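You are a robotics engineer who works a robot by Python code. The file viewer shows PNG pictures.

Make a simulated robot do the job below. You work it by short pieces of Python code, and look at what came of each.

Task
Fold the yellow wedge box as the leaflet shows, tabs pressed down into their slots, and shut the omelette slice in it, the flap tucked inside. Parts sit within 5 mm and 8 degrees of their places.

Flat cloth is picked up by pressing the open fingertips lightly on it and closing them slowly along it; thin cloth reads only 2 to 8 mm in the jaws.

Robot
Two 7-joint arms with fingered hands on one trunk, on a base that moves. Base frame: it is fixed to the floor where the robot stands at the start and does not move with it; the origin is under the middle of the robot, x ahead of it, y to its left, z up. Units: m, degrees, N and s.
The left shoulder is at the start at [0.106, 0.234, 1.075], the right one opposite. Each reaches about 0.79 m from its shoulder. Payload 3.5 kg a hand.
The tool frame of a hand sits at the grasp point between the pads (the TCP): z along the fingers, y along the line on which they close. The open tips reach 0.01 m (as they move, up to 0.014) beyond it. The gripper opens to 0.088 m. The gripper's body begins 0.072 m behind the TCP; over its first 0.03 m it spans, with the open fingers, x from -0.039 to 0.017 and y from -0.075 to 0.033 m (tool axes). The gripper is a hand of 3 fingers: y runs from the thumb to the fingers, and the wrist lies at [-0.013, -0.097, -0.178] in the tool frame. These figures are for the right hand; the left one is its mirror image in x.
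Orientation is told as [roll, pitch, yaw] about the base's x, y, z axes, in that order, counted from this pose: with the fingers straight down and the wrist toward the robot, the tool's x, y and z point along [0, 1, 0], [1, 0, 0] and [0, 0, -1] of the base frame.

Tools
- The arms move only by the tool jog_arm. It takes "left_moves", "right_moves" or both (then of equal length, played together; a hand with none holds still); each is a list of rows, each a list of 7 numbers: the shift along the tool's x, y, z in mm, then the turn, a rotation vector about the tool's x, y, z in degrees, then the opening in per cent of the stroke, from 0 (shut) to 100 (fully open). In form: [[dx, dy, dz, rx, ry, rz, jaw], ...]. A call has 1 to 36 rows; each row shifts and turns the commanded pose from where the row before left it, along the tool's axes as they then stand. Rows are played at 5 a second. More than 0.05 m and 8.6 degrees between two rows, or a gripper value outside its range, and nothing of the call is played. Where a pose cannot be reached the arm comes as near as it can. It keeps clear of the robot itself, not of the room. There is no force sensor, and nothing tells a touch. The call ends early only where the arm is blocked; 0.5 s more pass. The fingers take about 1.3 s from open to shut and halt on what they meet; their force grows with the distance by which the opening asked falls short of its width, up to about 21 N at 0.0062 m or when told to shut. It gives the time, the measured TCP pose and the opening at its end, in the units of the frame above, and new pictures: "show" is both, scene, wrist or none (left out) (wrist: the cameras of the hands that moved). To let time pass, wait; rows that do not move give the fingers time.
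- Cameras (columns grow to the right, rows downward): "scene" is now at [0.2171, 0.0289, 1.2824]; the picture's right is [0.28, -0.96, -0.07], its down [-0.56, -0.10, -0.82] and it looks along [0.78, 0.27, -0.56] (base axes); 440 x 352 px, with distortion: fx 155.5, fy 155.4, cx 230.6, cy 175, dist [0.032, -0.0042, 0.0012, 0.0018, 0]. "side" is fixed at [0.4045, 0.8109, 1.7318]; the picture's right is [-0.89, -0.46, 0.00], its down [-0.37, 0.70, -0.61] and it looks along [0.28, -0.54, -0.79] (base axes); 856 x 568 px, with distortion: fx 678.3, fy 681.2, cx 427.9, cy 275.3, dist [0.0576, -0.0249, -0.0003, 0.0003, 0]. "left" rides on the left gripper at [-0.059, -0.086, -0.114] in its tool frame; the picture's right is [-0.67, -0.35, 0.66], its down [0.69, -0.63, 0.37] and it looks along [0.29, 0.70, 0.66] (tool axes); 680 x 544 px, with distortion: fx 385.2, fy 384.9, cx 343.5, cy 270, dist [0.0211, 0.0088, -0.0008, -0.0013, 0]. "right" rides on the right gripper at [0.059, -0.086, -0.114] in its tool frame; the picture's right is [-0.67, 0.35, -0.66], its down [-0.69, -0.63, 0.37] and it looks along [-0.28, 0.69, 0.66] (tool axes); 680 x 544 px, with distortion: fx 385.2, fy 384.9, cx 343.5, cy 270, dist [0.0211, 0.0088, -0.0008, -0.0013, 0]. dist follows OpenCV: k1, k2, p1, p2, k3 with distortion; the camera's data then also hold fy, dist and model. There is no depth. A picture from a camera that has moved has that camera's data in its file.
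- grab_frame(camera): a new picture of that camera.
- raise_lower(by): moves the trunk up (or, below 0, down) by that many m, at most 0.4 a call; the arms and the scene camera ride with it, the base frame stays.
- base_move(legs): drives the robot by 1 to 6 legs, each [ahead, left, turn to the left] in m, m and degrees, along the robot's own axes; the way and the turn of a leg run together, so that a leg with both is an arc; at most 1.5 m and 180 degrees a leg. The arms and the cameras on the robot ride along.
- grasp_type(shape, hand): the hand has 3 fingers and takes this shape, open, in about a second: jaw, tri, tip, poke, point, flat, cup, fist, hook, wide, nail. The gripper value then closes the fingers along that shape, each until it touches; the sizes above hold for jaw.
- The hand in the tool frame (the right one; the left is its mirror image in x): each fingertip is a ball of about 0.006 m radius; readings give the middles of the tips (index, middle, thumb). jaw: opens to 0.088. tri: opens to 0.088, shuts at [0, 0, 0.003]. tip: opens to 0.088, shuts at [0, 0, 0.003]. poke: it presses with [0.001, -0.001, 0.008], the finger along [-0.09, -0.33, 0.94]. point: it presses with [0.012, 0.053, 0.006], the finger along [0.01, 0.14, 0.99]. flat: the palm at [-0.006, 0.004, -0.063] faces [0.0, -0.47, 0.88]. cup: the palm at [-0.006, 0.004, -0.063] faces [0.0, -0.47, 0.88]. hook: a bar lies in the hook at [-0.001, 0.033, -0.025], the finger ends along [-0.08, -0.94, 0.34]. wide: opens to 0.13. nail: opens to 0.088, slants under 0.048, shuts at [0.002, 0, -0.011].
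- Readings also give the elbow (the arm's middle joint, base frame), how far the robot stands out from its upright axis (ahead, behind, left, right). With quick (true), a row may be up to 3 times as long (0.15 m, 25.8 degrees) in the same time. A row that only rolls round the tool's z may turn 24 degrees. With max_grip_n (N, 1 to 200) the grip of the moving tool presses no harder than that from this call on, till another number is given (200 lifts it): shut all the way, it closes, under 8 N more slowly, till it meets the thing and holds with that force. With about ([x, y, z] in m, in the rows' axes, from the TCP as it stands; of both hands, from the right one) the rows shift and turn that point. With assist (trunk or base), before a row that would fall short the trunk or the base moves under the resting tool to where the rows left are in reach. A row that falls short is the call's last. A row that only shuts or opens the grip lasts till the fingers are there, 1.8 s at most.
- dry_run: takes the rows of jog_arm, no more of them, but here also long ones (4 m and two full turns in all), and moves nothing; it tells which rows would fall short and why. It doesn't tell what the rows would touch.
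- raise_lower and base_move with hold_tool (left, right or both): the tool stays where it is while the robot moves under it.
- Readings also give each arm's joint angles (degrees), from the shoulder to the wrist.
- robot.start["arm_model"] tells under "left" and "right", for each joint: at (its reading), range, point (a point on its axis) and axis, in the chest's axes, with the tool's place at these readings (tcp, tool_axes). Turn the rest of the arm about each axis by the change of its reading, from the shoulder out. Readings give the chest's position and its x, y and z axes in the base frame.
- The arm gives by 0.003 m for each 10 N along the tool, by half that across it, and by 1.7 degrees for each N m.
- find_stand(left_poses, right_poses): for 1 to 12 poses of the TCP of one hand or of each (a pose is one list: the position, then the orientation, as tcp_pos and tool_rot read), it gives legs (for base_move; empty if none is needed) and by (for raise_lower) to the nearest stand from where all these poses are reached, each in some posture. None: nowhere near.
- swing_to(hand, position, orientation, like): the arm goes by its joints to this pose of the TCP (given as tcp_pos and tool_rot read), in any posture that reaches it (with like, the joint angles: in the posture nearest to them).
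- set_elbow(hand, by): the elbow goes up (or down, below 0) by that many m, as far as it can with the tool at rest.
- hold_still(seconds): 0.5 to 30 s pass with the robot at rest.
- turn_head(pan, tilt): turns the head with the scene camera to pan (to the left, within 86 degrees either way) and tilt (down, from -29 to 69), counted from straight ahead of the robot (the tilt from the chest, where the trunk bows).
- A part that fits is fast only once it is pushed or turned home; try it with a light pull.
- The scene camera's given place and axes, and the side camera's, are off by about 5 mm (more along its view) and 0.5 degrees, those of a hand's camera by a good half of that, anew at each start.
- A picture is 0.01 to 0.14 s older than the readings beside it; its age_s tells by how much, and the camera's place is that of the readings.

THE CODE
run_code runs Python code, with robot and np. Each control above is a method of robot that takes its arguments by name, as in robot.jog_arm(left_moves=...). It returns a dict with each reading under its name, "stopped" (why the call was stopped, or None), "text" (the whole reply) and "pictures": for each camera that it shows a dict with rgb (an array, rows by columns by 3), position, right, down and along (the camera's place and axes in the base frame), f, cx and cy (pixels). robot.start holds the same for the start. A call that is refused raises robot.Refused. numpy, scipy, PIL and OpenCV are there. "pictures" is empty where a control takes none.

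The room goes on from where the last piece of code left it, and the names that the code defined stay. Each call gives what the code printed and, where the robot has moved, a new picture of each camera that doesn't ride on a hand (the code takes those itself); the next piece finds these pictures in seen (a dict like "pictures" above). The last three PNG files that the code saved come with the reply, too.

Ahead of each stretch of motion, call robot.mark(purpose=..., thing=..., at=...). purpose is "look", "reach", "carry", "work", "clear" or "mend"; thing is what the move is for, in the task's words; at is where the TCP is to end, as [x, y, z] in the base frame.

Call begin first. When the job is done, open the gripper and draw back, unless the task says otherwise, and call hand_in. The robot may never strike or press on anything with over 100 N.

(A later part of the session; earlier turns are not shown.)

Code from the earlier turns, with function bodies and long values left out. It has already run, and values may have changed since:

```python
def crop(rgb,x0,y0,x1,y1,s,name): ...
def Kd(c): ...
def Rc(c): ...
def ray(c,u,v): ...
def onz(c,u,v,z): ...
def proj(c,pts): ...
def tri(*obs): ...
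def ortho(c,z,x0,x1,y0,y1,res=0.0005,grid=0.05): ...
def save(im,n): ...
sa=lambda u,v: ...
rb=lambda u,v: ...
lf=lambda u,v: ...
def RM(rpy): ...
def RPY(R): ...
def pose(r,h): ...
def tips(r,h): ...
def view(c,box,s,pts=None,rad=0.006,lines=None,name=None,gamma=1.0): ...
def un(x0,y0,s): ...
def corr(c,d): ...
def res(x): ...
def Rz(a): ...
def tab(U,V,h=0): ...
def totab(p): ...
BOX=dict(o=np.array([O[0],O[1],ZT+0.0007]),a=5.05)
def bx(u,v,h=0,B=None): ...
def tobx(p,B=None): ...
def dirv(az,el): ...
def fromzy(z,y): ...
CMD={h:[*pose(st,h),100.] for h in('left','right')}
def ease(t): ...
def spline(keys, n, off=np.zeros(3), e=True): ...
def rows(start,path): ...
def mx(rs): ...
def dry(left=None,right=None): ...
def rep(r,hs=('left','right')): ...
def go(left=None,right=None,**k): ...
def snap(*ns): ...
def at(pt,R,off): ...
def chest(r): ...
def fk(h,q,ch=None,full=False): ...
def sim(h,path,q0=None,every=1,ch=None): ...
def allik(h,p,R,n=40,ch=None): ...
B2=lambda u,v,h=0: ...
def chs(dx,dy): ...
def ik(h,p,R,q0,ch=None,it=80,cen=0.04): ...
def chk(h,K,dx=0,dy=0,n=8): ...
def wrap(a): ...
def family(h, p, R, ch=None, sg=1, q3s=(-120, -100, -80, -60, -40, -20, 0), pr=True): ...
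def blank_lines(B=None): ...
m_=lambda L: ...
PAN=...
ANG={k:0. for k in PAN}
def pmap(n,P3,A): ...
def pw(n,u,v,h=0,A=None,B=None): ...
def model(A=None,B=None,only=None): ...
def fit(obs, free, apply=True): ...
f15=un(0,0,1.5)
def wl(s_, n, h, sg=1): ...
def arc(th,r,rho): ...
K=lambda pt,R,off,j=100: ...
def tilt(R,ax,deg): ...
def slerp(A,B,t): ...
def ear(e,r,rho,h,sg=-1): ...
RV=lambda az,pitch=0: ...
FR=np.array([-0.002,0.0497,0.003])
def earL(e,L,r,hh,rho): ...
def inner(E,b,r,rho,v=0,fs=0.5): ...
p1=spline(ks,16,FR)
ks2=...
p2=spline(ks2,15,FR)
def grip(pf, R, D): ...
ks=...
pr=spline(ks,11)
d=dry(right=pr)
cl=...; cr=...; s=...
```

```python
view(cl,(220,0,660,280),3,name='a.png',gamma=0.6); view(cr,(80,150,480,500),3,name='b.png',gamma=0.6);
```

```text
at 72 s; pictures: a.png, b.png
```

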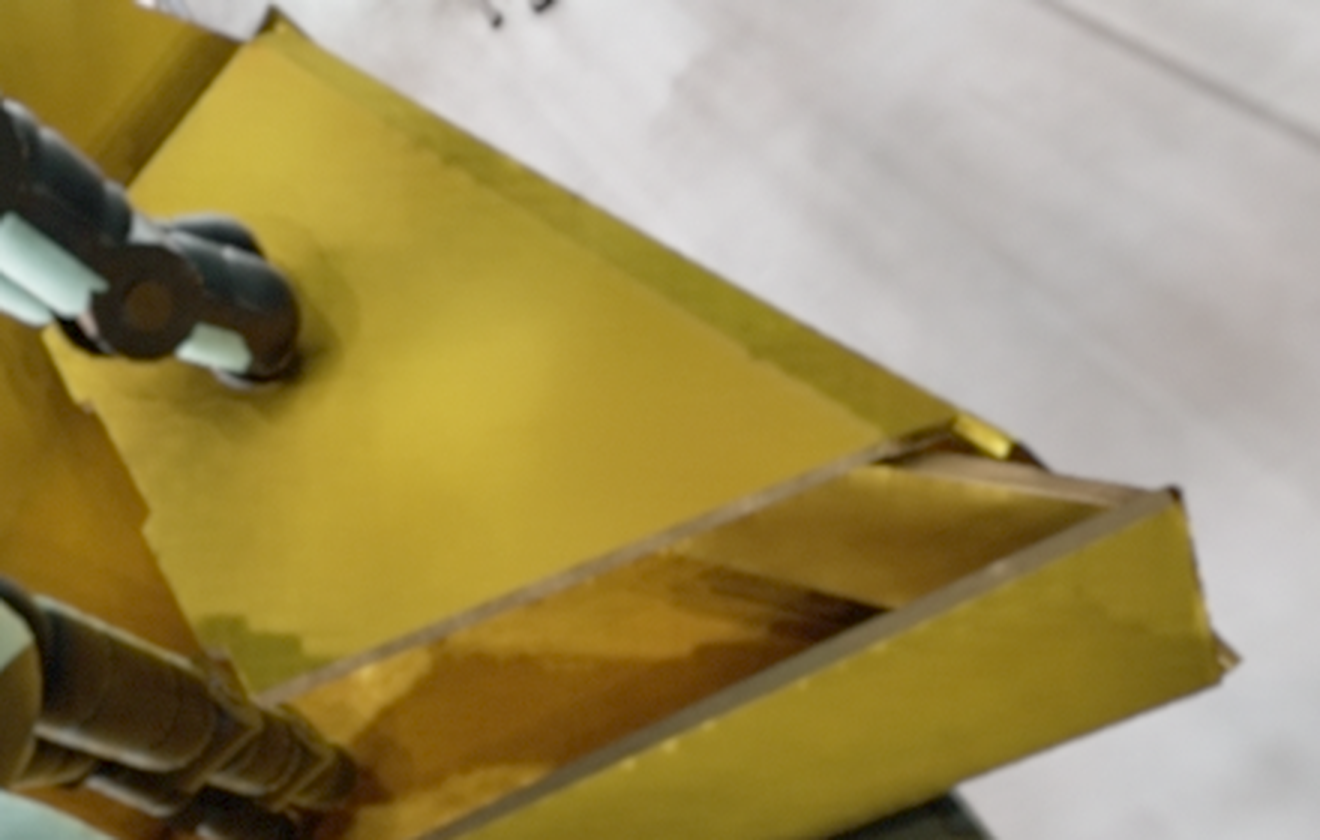

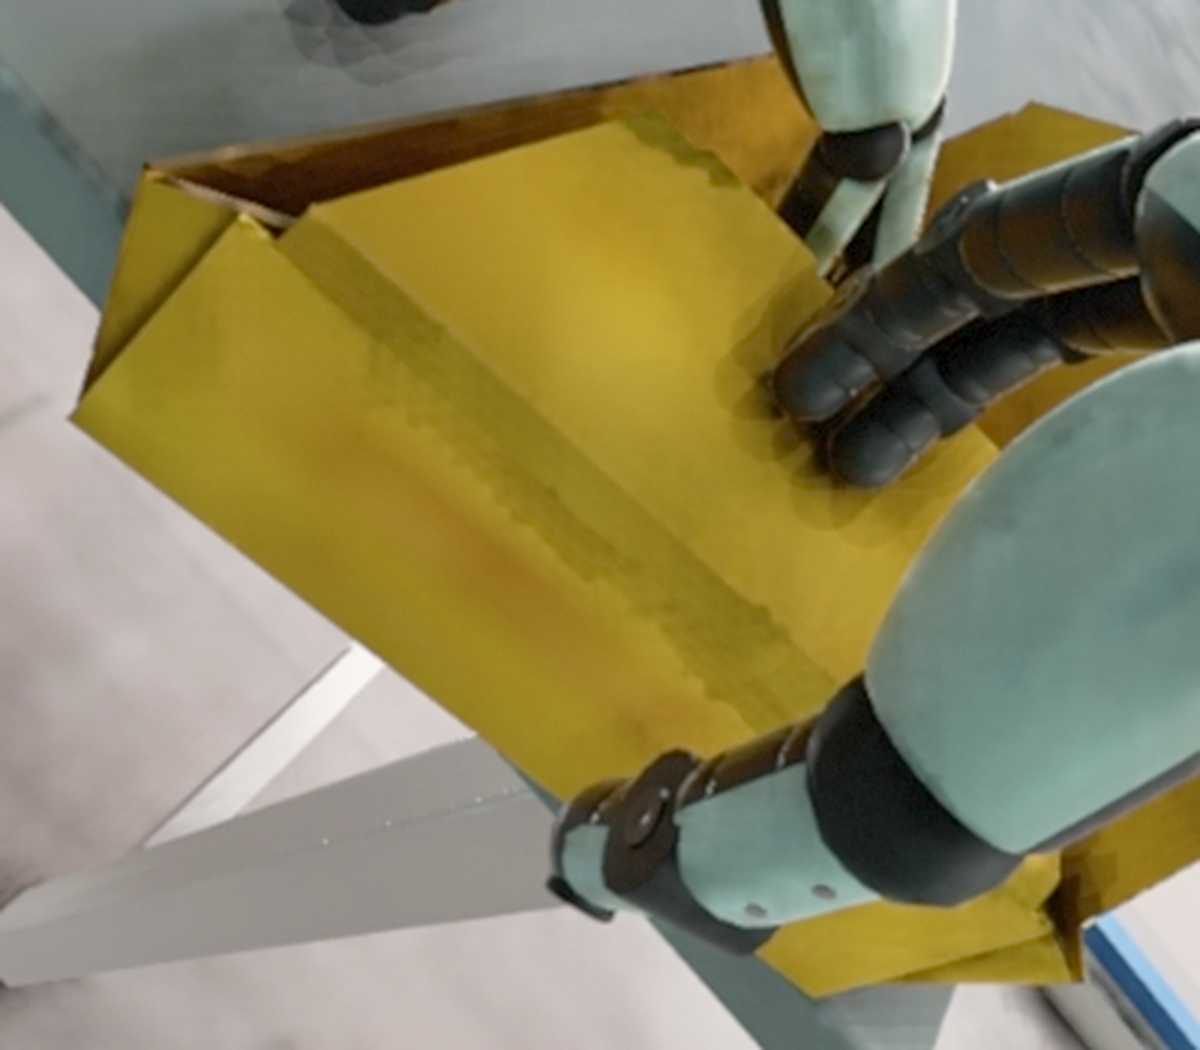

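```python
ga=un(220,0,3); gb=un(80,150,3)
for nm,a,b in(('outer top L corner',ga(1012,445),gb(243,214)),('strip1 L',ga(952,418),gb(276,238)),('strip2 L',ga(888,440),gb(314,206)),('inner L corner',ga(250,698),gb(619,121)),('Lwall top',ga(1178,492),gb(147,166)),('outer bottom L',ga(1241,660),gb(70,416))):
    p,e=tri((cl,*a),(cr,*b)); print(nm,tobx(p).round(1),e)
print(tobx(onz(cr,*gb(812,996),0.801)).round(1),tobx(onz(cr,*gb(70,416),0.801)).round(1))
```

```text
outer top L corner [ 5.7 79.  51.6] [0.0004, 0.0004]
strip1 L [ 6.2 74.3 52.1] [0.0001, 0.0001]
strip2 L [10.7 74.1 55.6] [0.0004, 0.0004]
inner L corner [58.2 53.5 64.3] [0.003, 0.003]
Lwall top [ 2.9 89.7 50.3] [0.0003, 0.0003]
outer bottom L [-3.9 78.9 -0.4] [0.0004, 0.0004]
[ -3.3 -81.2   0. ] [-3.9 78.5  0. ]
at 72 s; pictures: none, as the robot has not moved
```

```python
BOX['o']=bx(0,-1.3,0); BOX['a']+=0.2; a_=BOX['a']
PAN['E']=('floor',(-2,-81),(-2,81),[(-2,80.3),(-55.2,80.3),(-55.2,-80.3),(-2,-80.3)])
PAN['S']=('E',(-55.2,-75),(-55.2,75),[(-55.2,75.5),(-60.9,75.5),(-60.9,-75.5),(-55.2,-75.5)])
def key(E,b,r,ut,rho=7.0):
    pf=inner(E,b,r,rho); uf=tobx(pf)[0]; print(E,b,tobx(pf).round(1),round(uf-ut,1)); return grip(pf,RV(0,0),uf-ut)
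ks=[CMD['right'],key(96,105,31,-24),key(94,120,31,-17),key(92,136,31,-13)]
pr=spline(ks,8)
robot.mark(purpose='work',thing='inner end wall of the wedge box',at=[float(v) for v in pr[-1][0]])
r=go(right=pr); s=snap(); cr,cl=s['right'],s['left']; ANG.update(E=92,S=68,I=68,L=85,R=85)
view(cr,(0,0,680,544),1.5,lines=model(only=['floor','L','R','E','S','I']),name='a.png'); view(cl,(220,0,660,300),2.5,lines=model(only=['floor','L','R','E','S','I']),name='b.png',gamma=0.6);
```

```text
96 105 [39.9 -0.  51.3] 63.9
94 120 [36.4 -0.  44. ] 53.4
92 136 [31.2 -0.  36.8] 44.2
t 74.0 stopped None
left tcp [0.5224 0.0195 0.8123] rot [0.4, 1.6, -75.1] err mm [-0.9 -0.1  5.1] deg [-0.8 -0.6  0.2] open 0.0881
   tips tool [[-5.1, 48.8, 1.8], [8.4, 49.7, 2.8], [-0.1, -49.4, 1.6]] box [[84.4, 2.2, 8.1], [97.9, 1.3, 7.2], [89.4, 100.3, 11.1]]
   q [120.0, 30.8, -131.9, 69.1, -8.1, 34.5, 98.8] elbow [0.3078, 0.2376, 1.153]
right tcp [ 0.4592 -0.0447  0.8562] rot [0.4, -2.3, 14.6] err mm [ 2.   3.8 15.4] deg [ 1.  -2.1 -0.3] open 0.0335
   tips tool [[4.9, 24.5, 2.6], [-8.3, 21.0, 0.4], [0.9, -15.0, 1.3]] box [[36.5, 9.9, 53.6], [32.9, -3.3, 55.6], [-3.0, 6.1, 53.3]]
   q [53.9, 13.6, -22.0, 109.8, 59.5, -127.0, 73.9] elbow [0.2222, -0.2531, 0.8467]
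at 74 s; pictures: scene, side, a.png, b.png
```

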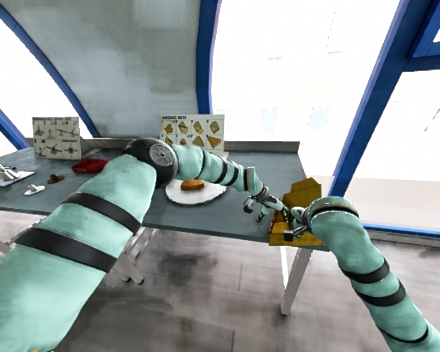

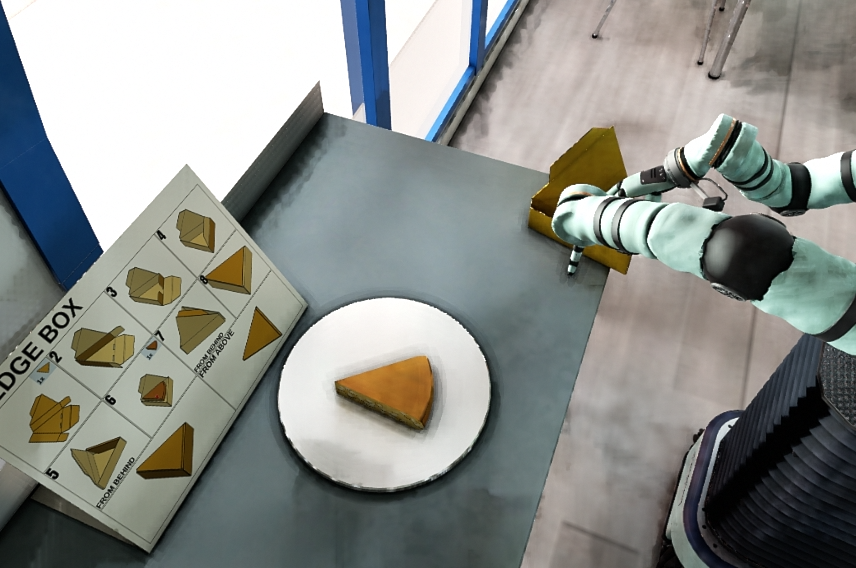

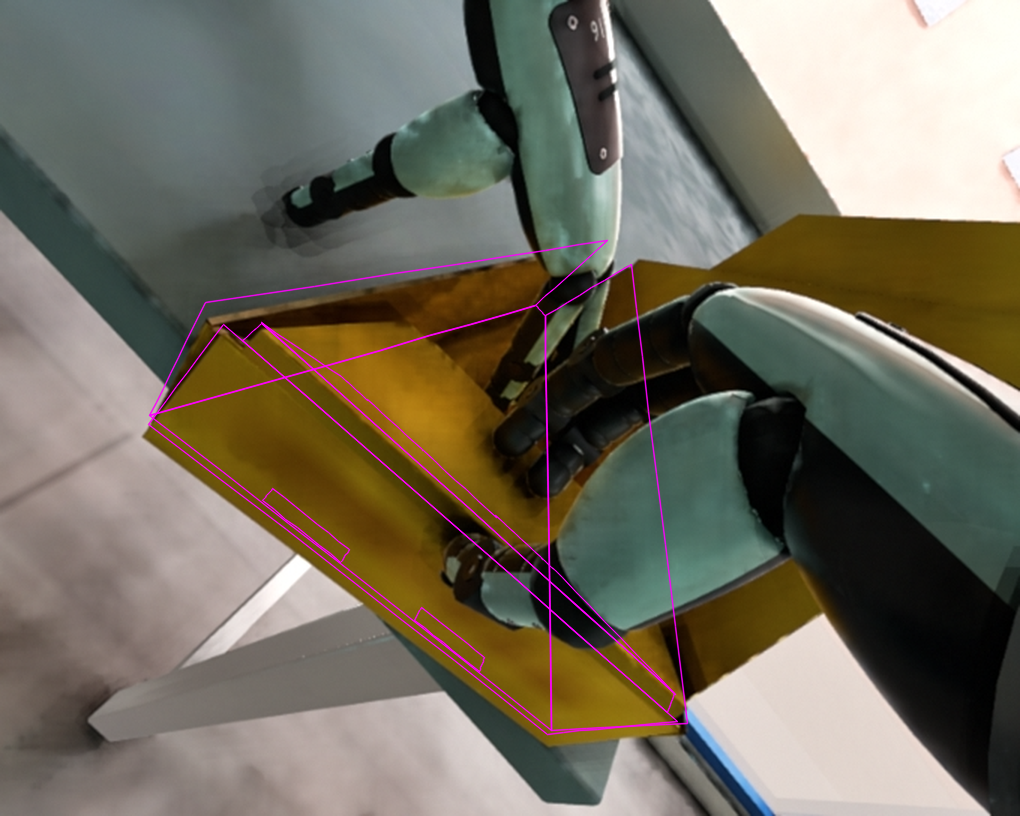

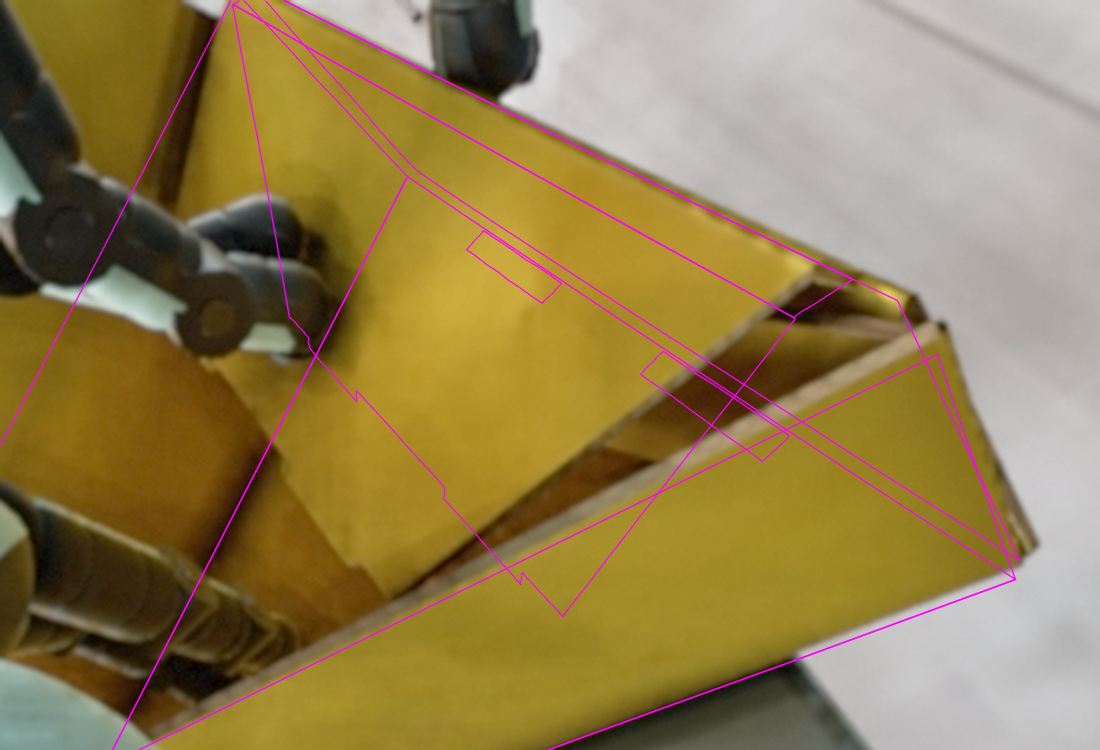

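```python
view(cl,(400,60,650,250),5,name='a.png',gamma=0.5); view(cr,(80,150,480,520),3,name='b.png',gamma=0.55)
g=un(220,0,2.5)
for nm,uv,h in(('ear top near hinge',g(900,330),50),('ear top far',g(765,322),50),('ear bottom a',g(605,445),0),('ear bottom b',g(645,460),0),('Lwall top',g(940,322),52)): print(nm,tobx(onz(cl,*uv,0.801+h/1000)).round(1))
for nm,a,b in(('outer top L',g(915,297),f15(219,327)),('strip2 L',g(812,272),f15(263,325)),('inner L corner',g(388,598),f15(402,321)),('Lwall top',g(942,324),f15(207,320))):
    p,e=tri((cl,*a),(cr,*b)); print(nm,tobx(p).round(1),e)
```

```text
ear top near hinge [ 0.5 80.4 50. ]
ear top far [ 5.  69.3 50. ]
ear bottom a [17.1 21.1  0. ]
ear bottom b [15.1 29.4  0. ]
Lwall top [-0.5 83.9 52. ]
outer top L [-1.1 80.6 52.5] [0.0002, 0.0002]
strip2 L [ 2.7 75.  57.6] [0.0005, 0.0005]
inner L corner [50.9 52.2 42.5] [0.0006, 0.0006]
Lwall top [-0.7 83.3 51.1] [0.0002, 0.0002]
at 74 s; pictures: a.png, b.png
```

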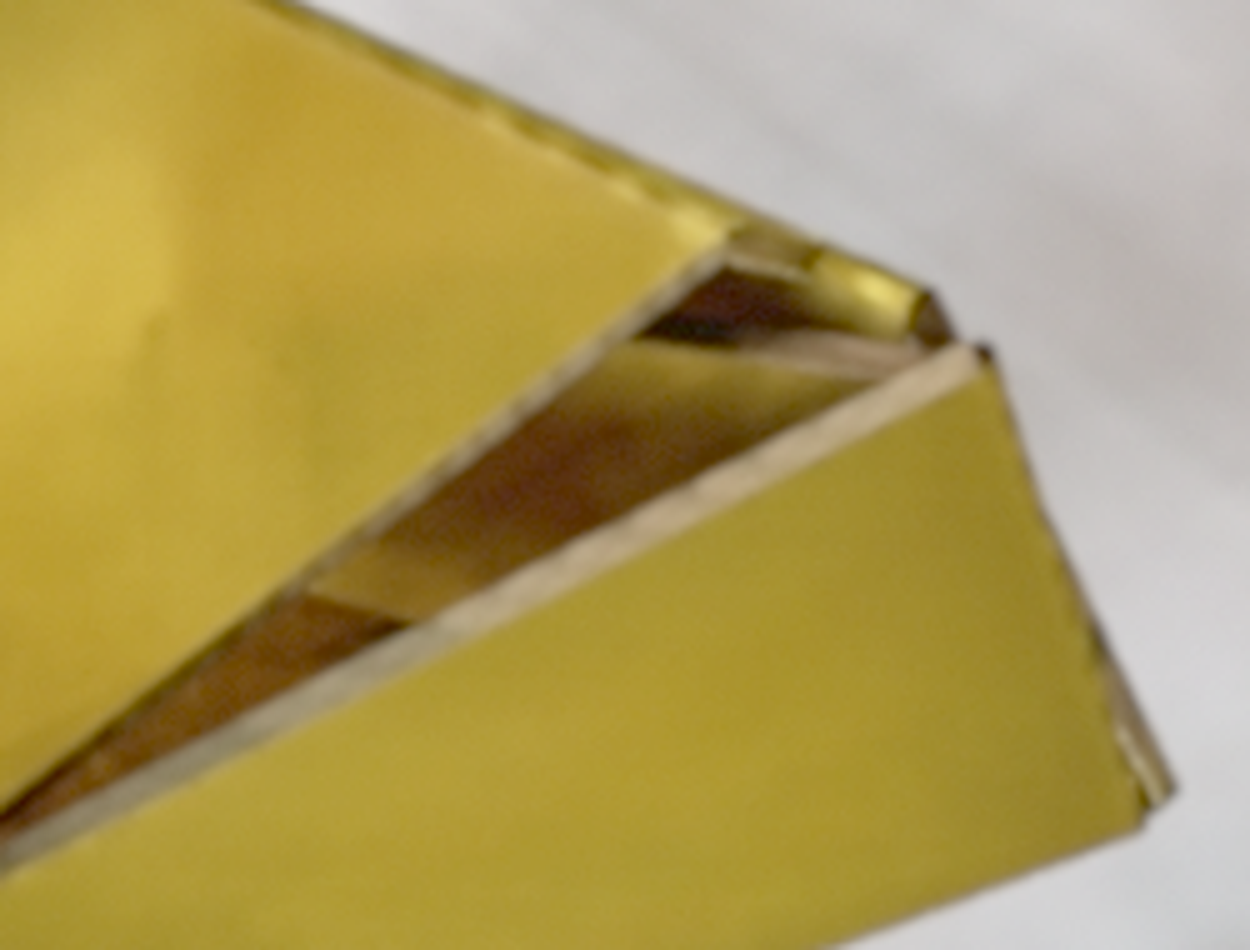

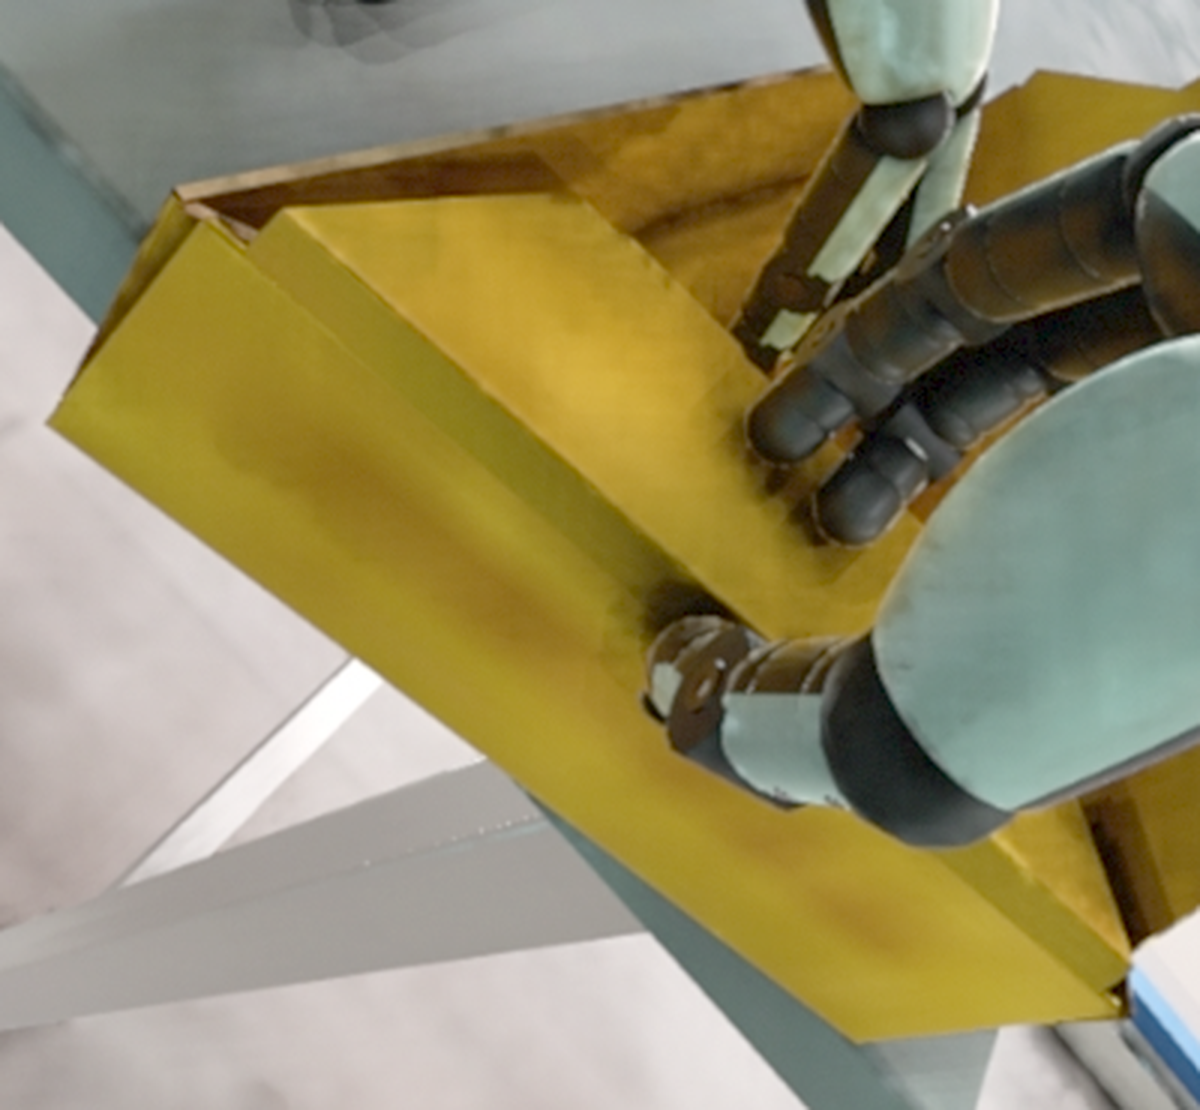

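```python
R0v=RV(0,0)
pr=[grip(bx(32,0,43),R0v,46),grip(bx(33,0,49),R0v,52),grip(bx(33,0,53),R0v,58),grip(bx(30,0,54.5),R0v,58),grip(bx(26,0,55),R0v,56),grip(bx(22,0,55),R0v,54),grip(bx(20,0,55),R0v,54)]
robot.mark(purpose='mend',thing='inner end wall and ears of the wedge box',at=[float(v) for v in pr[-1][0]])
r=go(right=pr); s=snap(); cr,cl=s['right'],s['left']
view(cl,(300,0,680,280),3.4,name='a.png',gamma=0.5); view(cr,(80,150,480,520),3,name='b.png',gamma=0.55);
```

```text
t 76.0 stopped None
left tcp [0.5238 0.0182 0.812 ] rot [0.5, 1.7, -75.3] err mm [ 0.5 -1.4  4.8] deg [-0.6 -0.7  0. ] open 0.0881
   tips tool [[-5.1, 48.8, 1.8], [9.6, 50.5, 4.2], [-0.1, -49.4, 1.6]] box [[85.2, 0.6, 7.7], [100.0, -1.1, 5.4], [90.6, 98.7, 10.9]]
   q [120.5, 31.2, -131.9, 70.0, -8.1, 34.2, 98.9] elbow [0.305, 0.2411, 1.1564]
right tcp [ 0.443  -0.0515  0.8601] rot [0.1, -0.2, 14.5] err mm [1.3 1.1 1.1] deg [ 0.1 -0.2 -0.4] open 0.0412
   tips tool [[4.9, 26.7, 2.6], [-8.5, 26.9, 2.9], [-0.3, -26.4, 1.5]] box [[21.2, 7.5, 56.6], [21.3, -5.9, 56.3], [-31.9, 2.6, 57.5]]
   q [52.9, 12.1, -20.5, 113.3, 64.7, -136.0, 78.4] elbow [0.2163, -0.2484, 0.8431]
at 76 s; pictures: scene, side, a.png, b.png
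```

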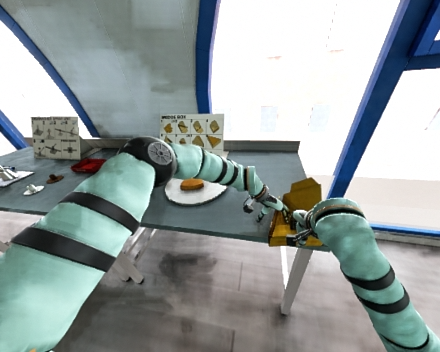

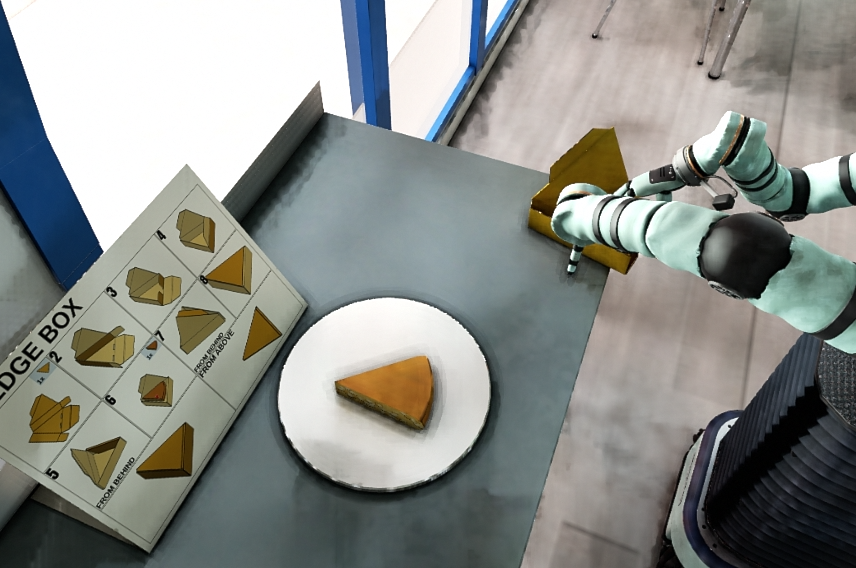

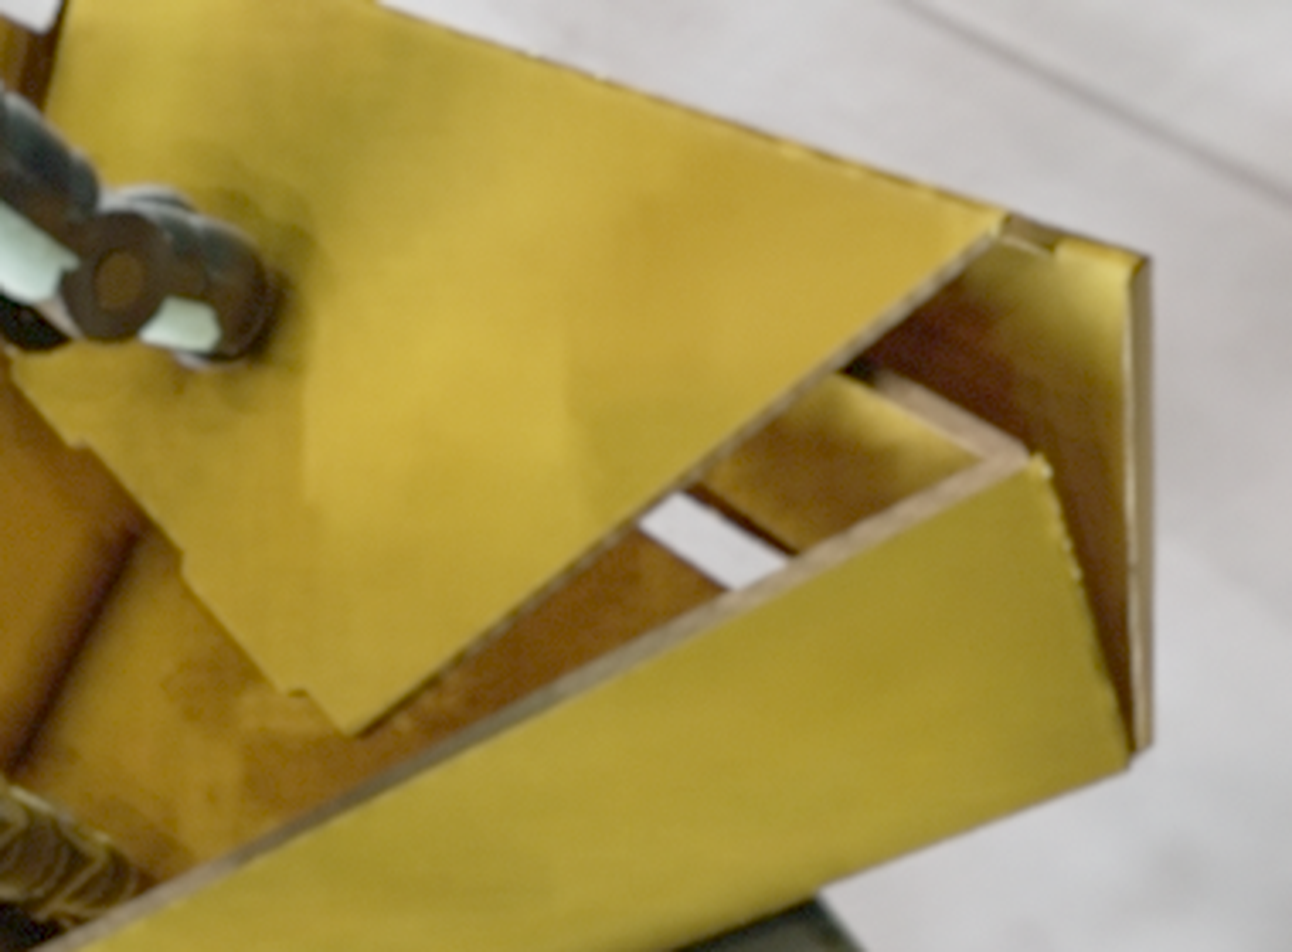

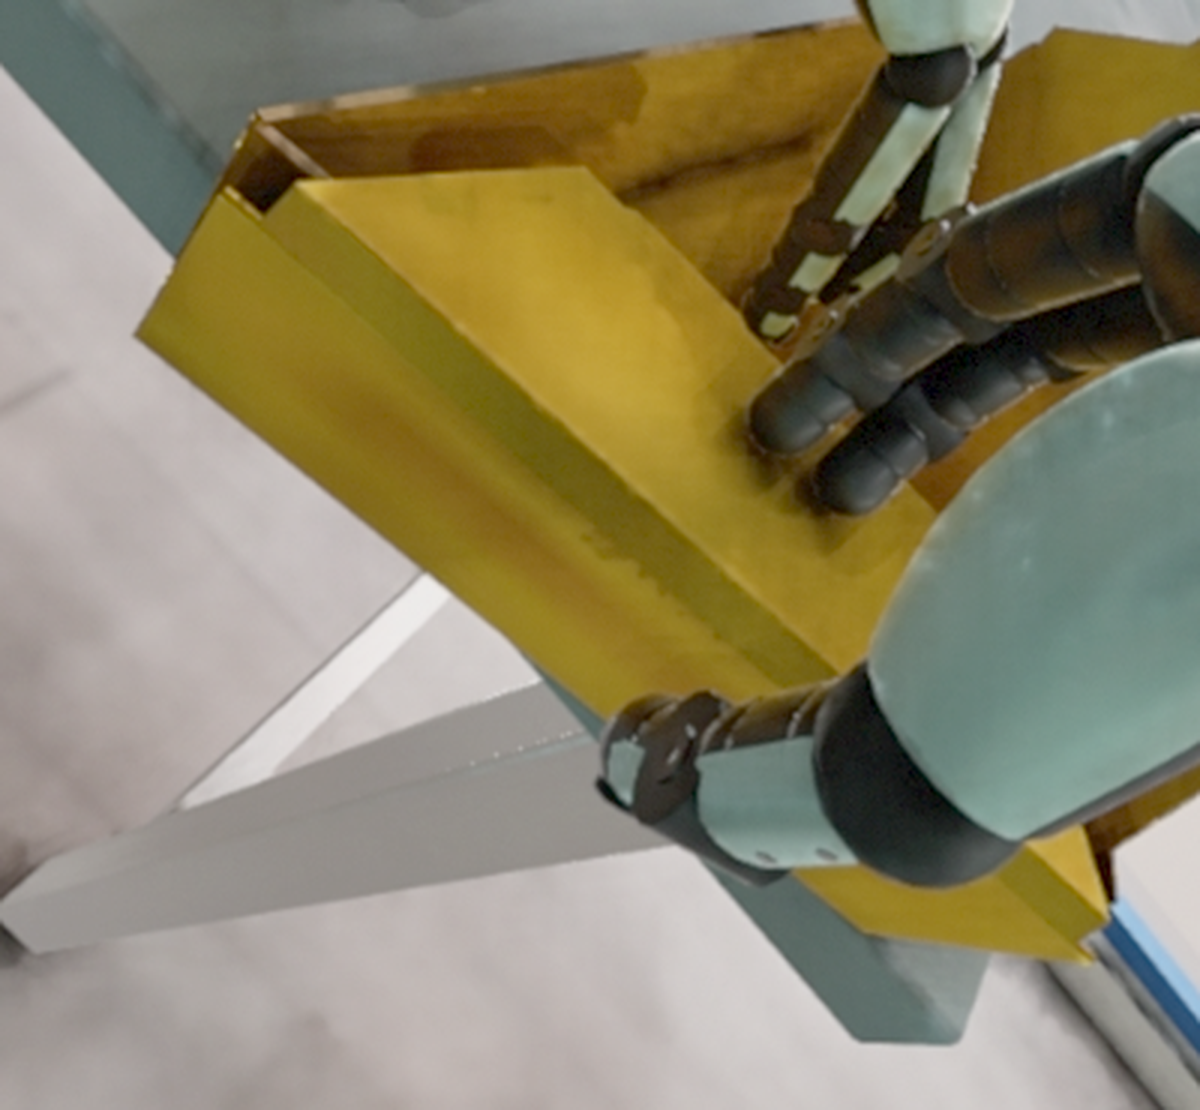

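```python
ga=un(300,0,3.4)
for nm,a,b in(('outer top L',ga(1150,260),gb(222,190)),('strip2 L',ga(1003,213),gb(300,180)),('inner L corner',ga(349,734),gb(586,168)),('Lwall top',ga(1040,460),gb(257,112)),('outer bottom L',ga(1153,745),gb(135,333))):
    p,e=tri((cl,*a),(cr,*b)); print(nm,tobx(p).round(1),e)
print('slot corners',tobx(onz(cl,*ga(637,522),0.801)).round(1),tobx(onz(cl,*ga(678,491),0.801)).round(1),'ear bottom',tobx(onz(cl,*ga(693,483),0.802)).round(1),tobx(onz(cl,*ga(800,550),0.802)).round(1))
print('outer R top',tobx(onz(cr,*gb(1090,963),0.801+0.051)).round(1),'bottom',tobx(onz(cr,*gb(862,934),0.801)).round(1))
for E,b,fs in((78,119,0.42),(82,121,.42),(86,126,.43),(89,136,.45),(90,150,.47),(90,180,.5)): 
    A=dict(ANG,E=E,S=b*fs,I=b*(1-fs)); print(E,b,tobx(inner(E,b,32,7,0,fs)).round(1),'c1',pmap('E',[-55.2,0,-1.5],A).round(1),'c2',pmap('S',[-60.9,0,-1.5],A).round(1),'tip',pmap('I',[-112,0,-1.5],A).round(1))
```

```text
outer top L [-10.3  81.1  51. ] [0.0003, 0.0003]
strip2 L [-6.8 76.1 57.2] [0.0004, 0.0004]
inner L corner [41.7 53.1 42.8] [0.0006, 0.0006]
Lwall top [ 1.1 85.6 50.6] [0.0004, 0.0004]
outer bottom L [-3.3 80.8 -1.2] [0.0003, 0.0003]
slot corners [ 5.2 22.2  0. ] [-0.  23.3  0. ] ear bottom [-1.3 25.   1. ] [-1.3 42.2  1. ]
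outer R top [-10.1 -80.8  51. ] bottom [ -4.1 -79.6   0. ]
78 119 [23.1 -0.  53.9] c1 [-14.5   0.   51.7] c2 [-10.7   0.   57.5] tip [39.8  0.  43. ]
82 121 [26.7 -0.  50.8] c1 [-10.9   0.   52.5] c2 [-6.6 -0.  57.9] tip [42.1 -0.  38.3]
86 126 [29.5 -0.  45.7] c1 [-7.2 -0.  53. ] c2 [-2.3 -0.  57.9] tip [42.8 -0.  30.9]
89 136 [29.6 -0.  38.3] c1 [-4.4  0.  53.2] c2 [ 1.3  0.  57.3] tip [39.2  0.  21. ]
90 150 [25.4 -0.  30.9] c1 [-3.5  0.  53.2] c2 [ 2.9  0.  56.5] tip [30.2  0.  11.6]
90 180 [10.7  0.  21.2] c1 [-3.5  0.  53.2] c2 [ 3.7  0.  54.7] tip [5.2 0.  2.1]
at 76 s; pictures: none, as the robot has not moved
```

```python
def key(E,b,r,ut,pitch=0,fs=0.45,rho=7.0):
    pf=inner(E,b,r,rho,0,fs)-[0,0,0.001]; uf=tobx(pf)[0]; D=(uf-ut)/np.cos(np.radians(pitch)); print(E,b,tobx(pf).round(1),round(D,1)); return grip(pf,RV(0,pitch),D)
ks=[CMD['right'],key(84,121,28,-26,4),key(86.5,128,29,-20,7),key(88,140,30,-15,8)]
pr=spline(ks,6)
robot.mark(purpose='work',thing='inner end wall of the wedge box',at=[float(v) for v in pr[-1][0]])
r=go(right=pr); s=snap(); cr,cl=s['right'],s['left']; ANG.update(E=88,S=63,I=77,L=88,R=88,eL=113,eR=113)
view(cl,(300,0,680,280),3,lines=model(only=['E','S','I']),name='a.png',gamma=0.5); view(cr,(80,150,480,520),2.5,name='b.png',gamma=0.55);
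```

```text
84 121 [25.   0.  50.2] 51.2
86.5 128 [27.2 -0.  44.8] 47.6
88 140 [26.4 -0.  37.3] 41.8
t 77.6 stopped None
left tcp [0.5237 0.0183 0.8118] rot [0.4, 1.6, -75.3] err mm [ 0.4 -1.3  4.6] deg [-0.8 -0.6  0. ] open 0.0881
   tips tool [[-5.1, 48.8, 1.8], [9.2, 50.4, 2.9], [-0.1, -49.4, 1.6]] box [[85.2, 0.7, 7.6], [99.5, -0.9, 6.6], [90.5, 98.8, 10.6]]
   q [120.4, 31.2, -131.8, 69.9, -8.1, 34.2, 98.8] elbow [0.3077, 0.2409, 1.1584]
right tcp [ 0.4534 -0.0482  0.8403] rot [0.0, -8.3, 15.1] err mm [-0.2  1.3  1.9] deg [ 0.1 -0.3  0.2] open 0.0292
   tips tool [[5.4, 21.2, 4.1], [-8.9, 20.3, 4.2], [0.7, -22.1, 2.4]] box [[26.9, 8.7, 38.3], [26.1, -5.6, 38.1], [-16.1, 3.9, 33.7]]
   q [48.8, 17.0, -26.0, 114.9, 49.9, -115.9, 69.9] elbow [0.2057, -0.2779, 0.832]
at 78 s; pictures: scene, side, a.png, b.png
```

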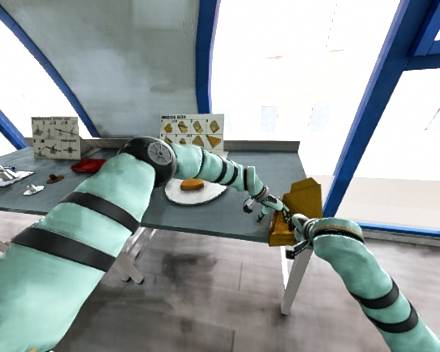

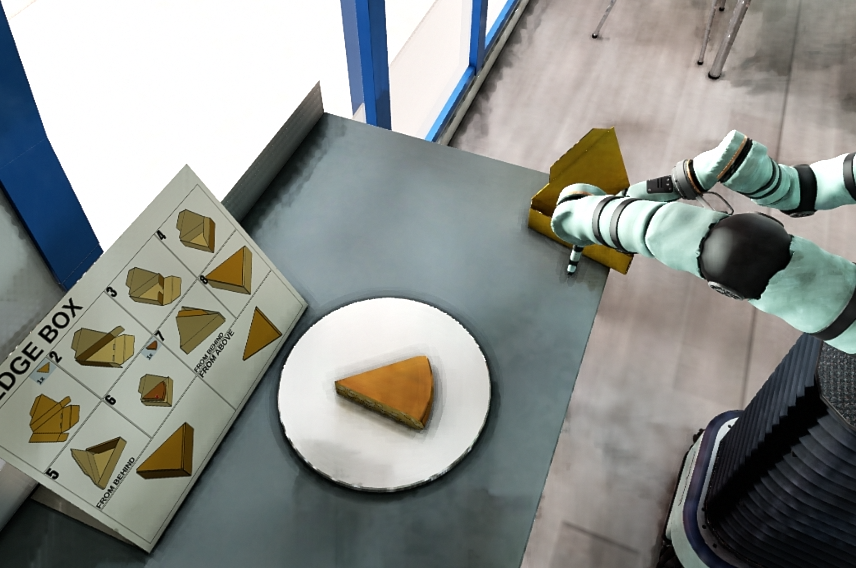

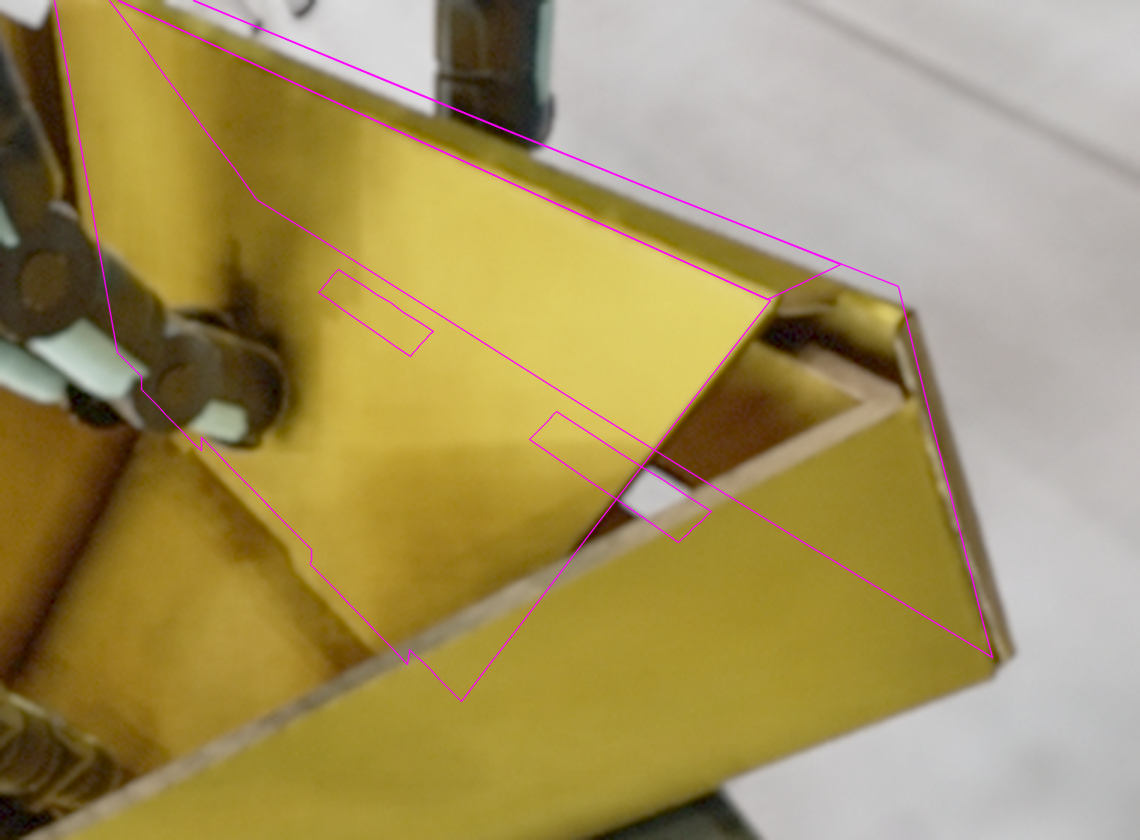

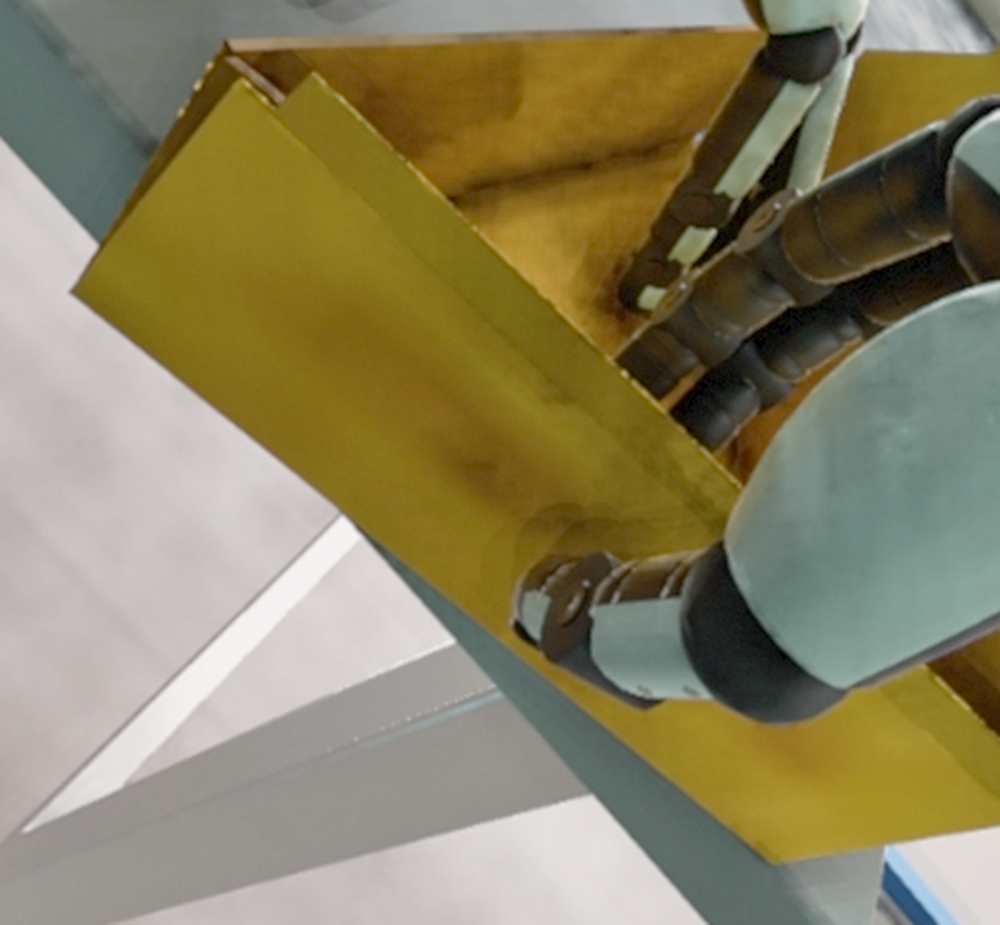

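```python
ks=[CMD['right'],key(89.5,154,30,-12.5,6,0.46),key(90,167,30,-11.5,4,0.47),key(90,178,30,-11,2,0.48)]
pr=spline(ks,7)+[ks[-1]]
robot.mark(purpose='work',thing='inner end wall of the wedge box',at=[float(v) for v in pr[-1][0]])
r=go(right=pr); s=snap(); cr,cl=s['right'],s['left']; ANG.update(E=90,S=90,I=90)
view(cl,(300,0,680,280),3,lines=model(only=['E','S','I']),name='a.png',gamma=0.5); view(cr,(80,150,480,520),2.5,name='b.png',gamma=0.55); view(cl,(360,30,600,220),5,name='c.png',gamma=0.5);
```

```text
89.5 154 [22.6  0.  30.4] 35.2
90 167 [17.2  0.  25.7] 28.7
90 178 [11.7 -0.  22.9] 22.7
t 79.6 stopped None
left tcp [0.5236 0.0185 0.8116] rot [0.4, 1.6, -75.3] err mm [ 0.3 -1.1  4.4] deg [-0.8 -0.6  0. ] open 0.0877
   tips tool [[-5.1, 48.8, 1.8], [9.2, 50.4, 2.9], [-0.1, -49.4, 1.6]] box [[85.1, 0.9, 7.4], [99.4, -0.7, 6.4], [90.5, 99.1, 10.4]]
   q [120.4, 31.2, -131.9, 69.9, -8.1, 34.2, 98.8] elbow [0.3093, 0.2439, 1.1542]
right tcp [ 0.4481 -0.0486  0.8285] rot [-0.1, -2.1, 15.1] err mm [-0.6  2.1  2. ] deg [-0.1 -0.1  0.2] open 0.0129
   tips tool [[5.5, 8.4, 1.9], [-9.4, 9.8, 2.5], [0.0, -8.7, 0.8]] box [[8.6, 9.8, 25.9], [10.1, -5.1, 25.4], [-8.5, 4.2, 26.4]]
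   q [49.5, 15.1, -24.6, 111.9, 55.4, -122.1, 71.6] elbow [0.2057, -0.2708, 0.8349]
at 80 s; pictures: scene, side, a.png, b.png, c.png
```

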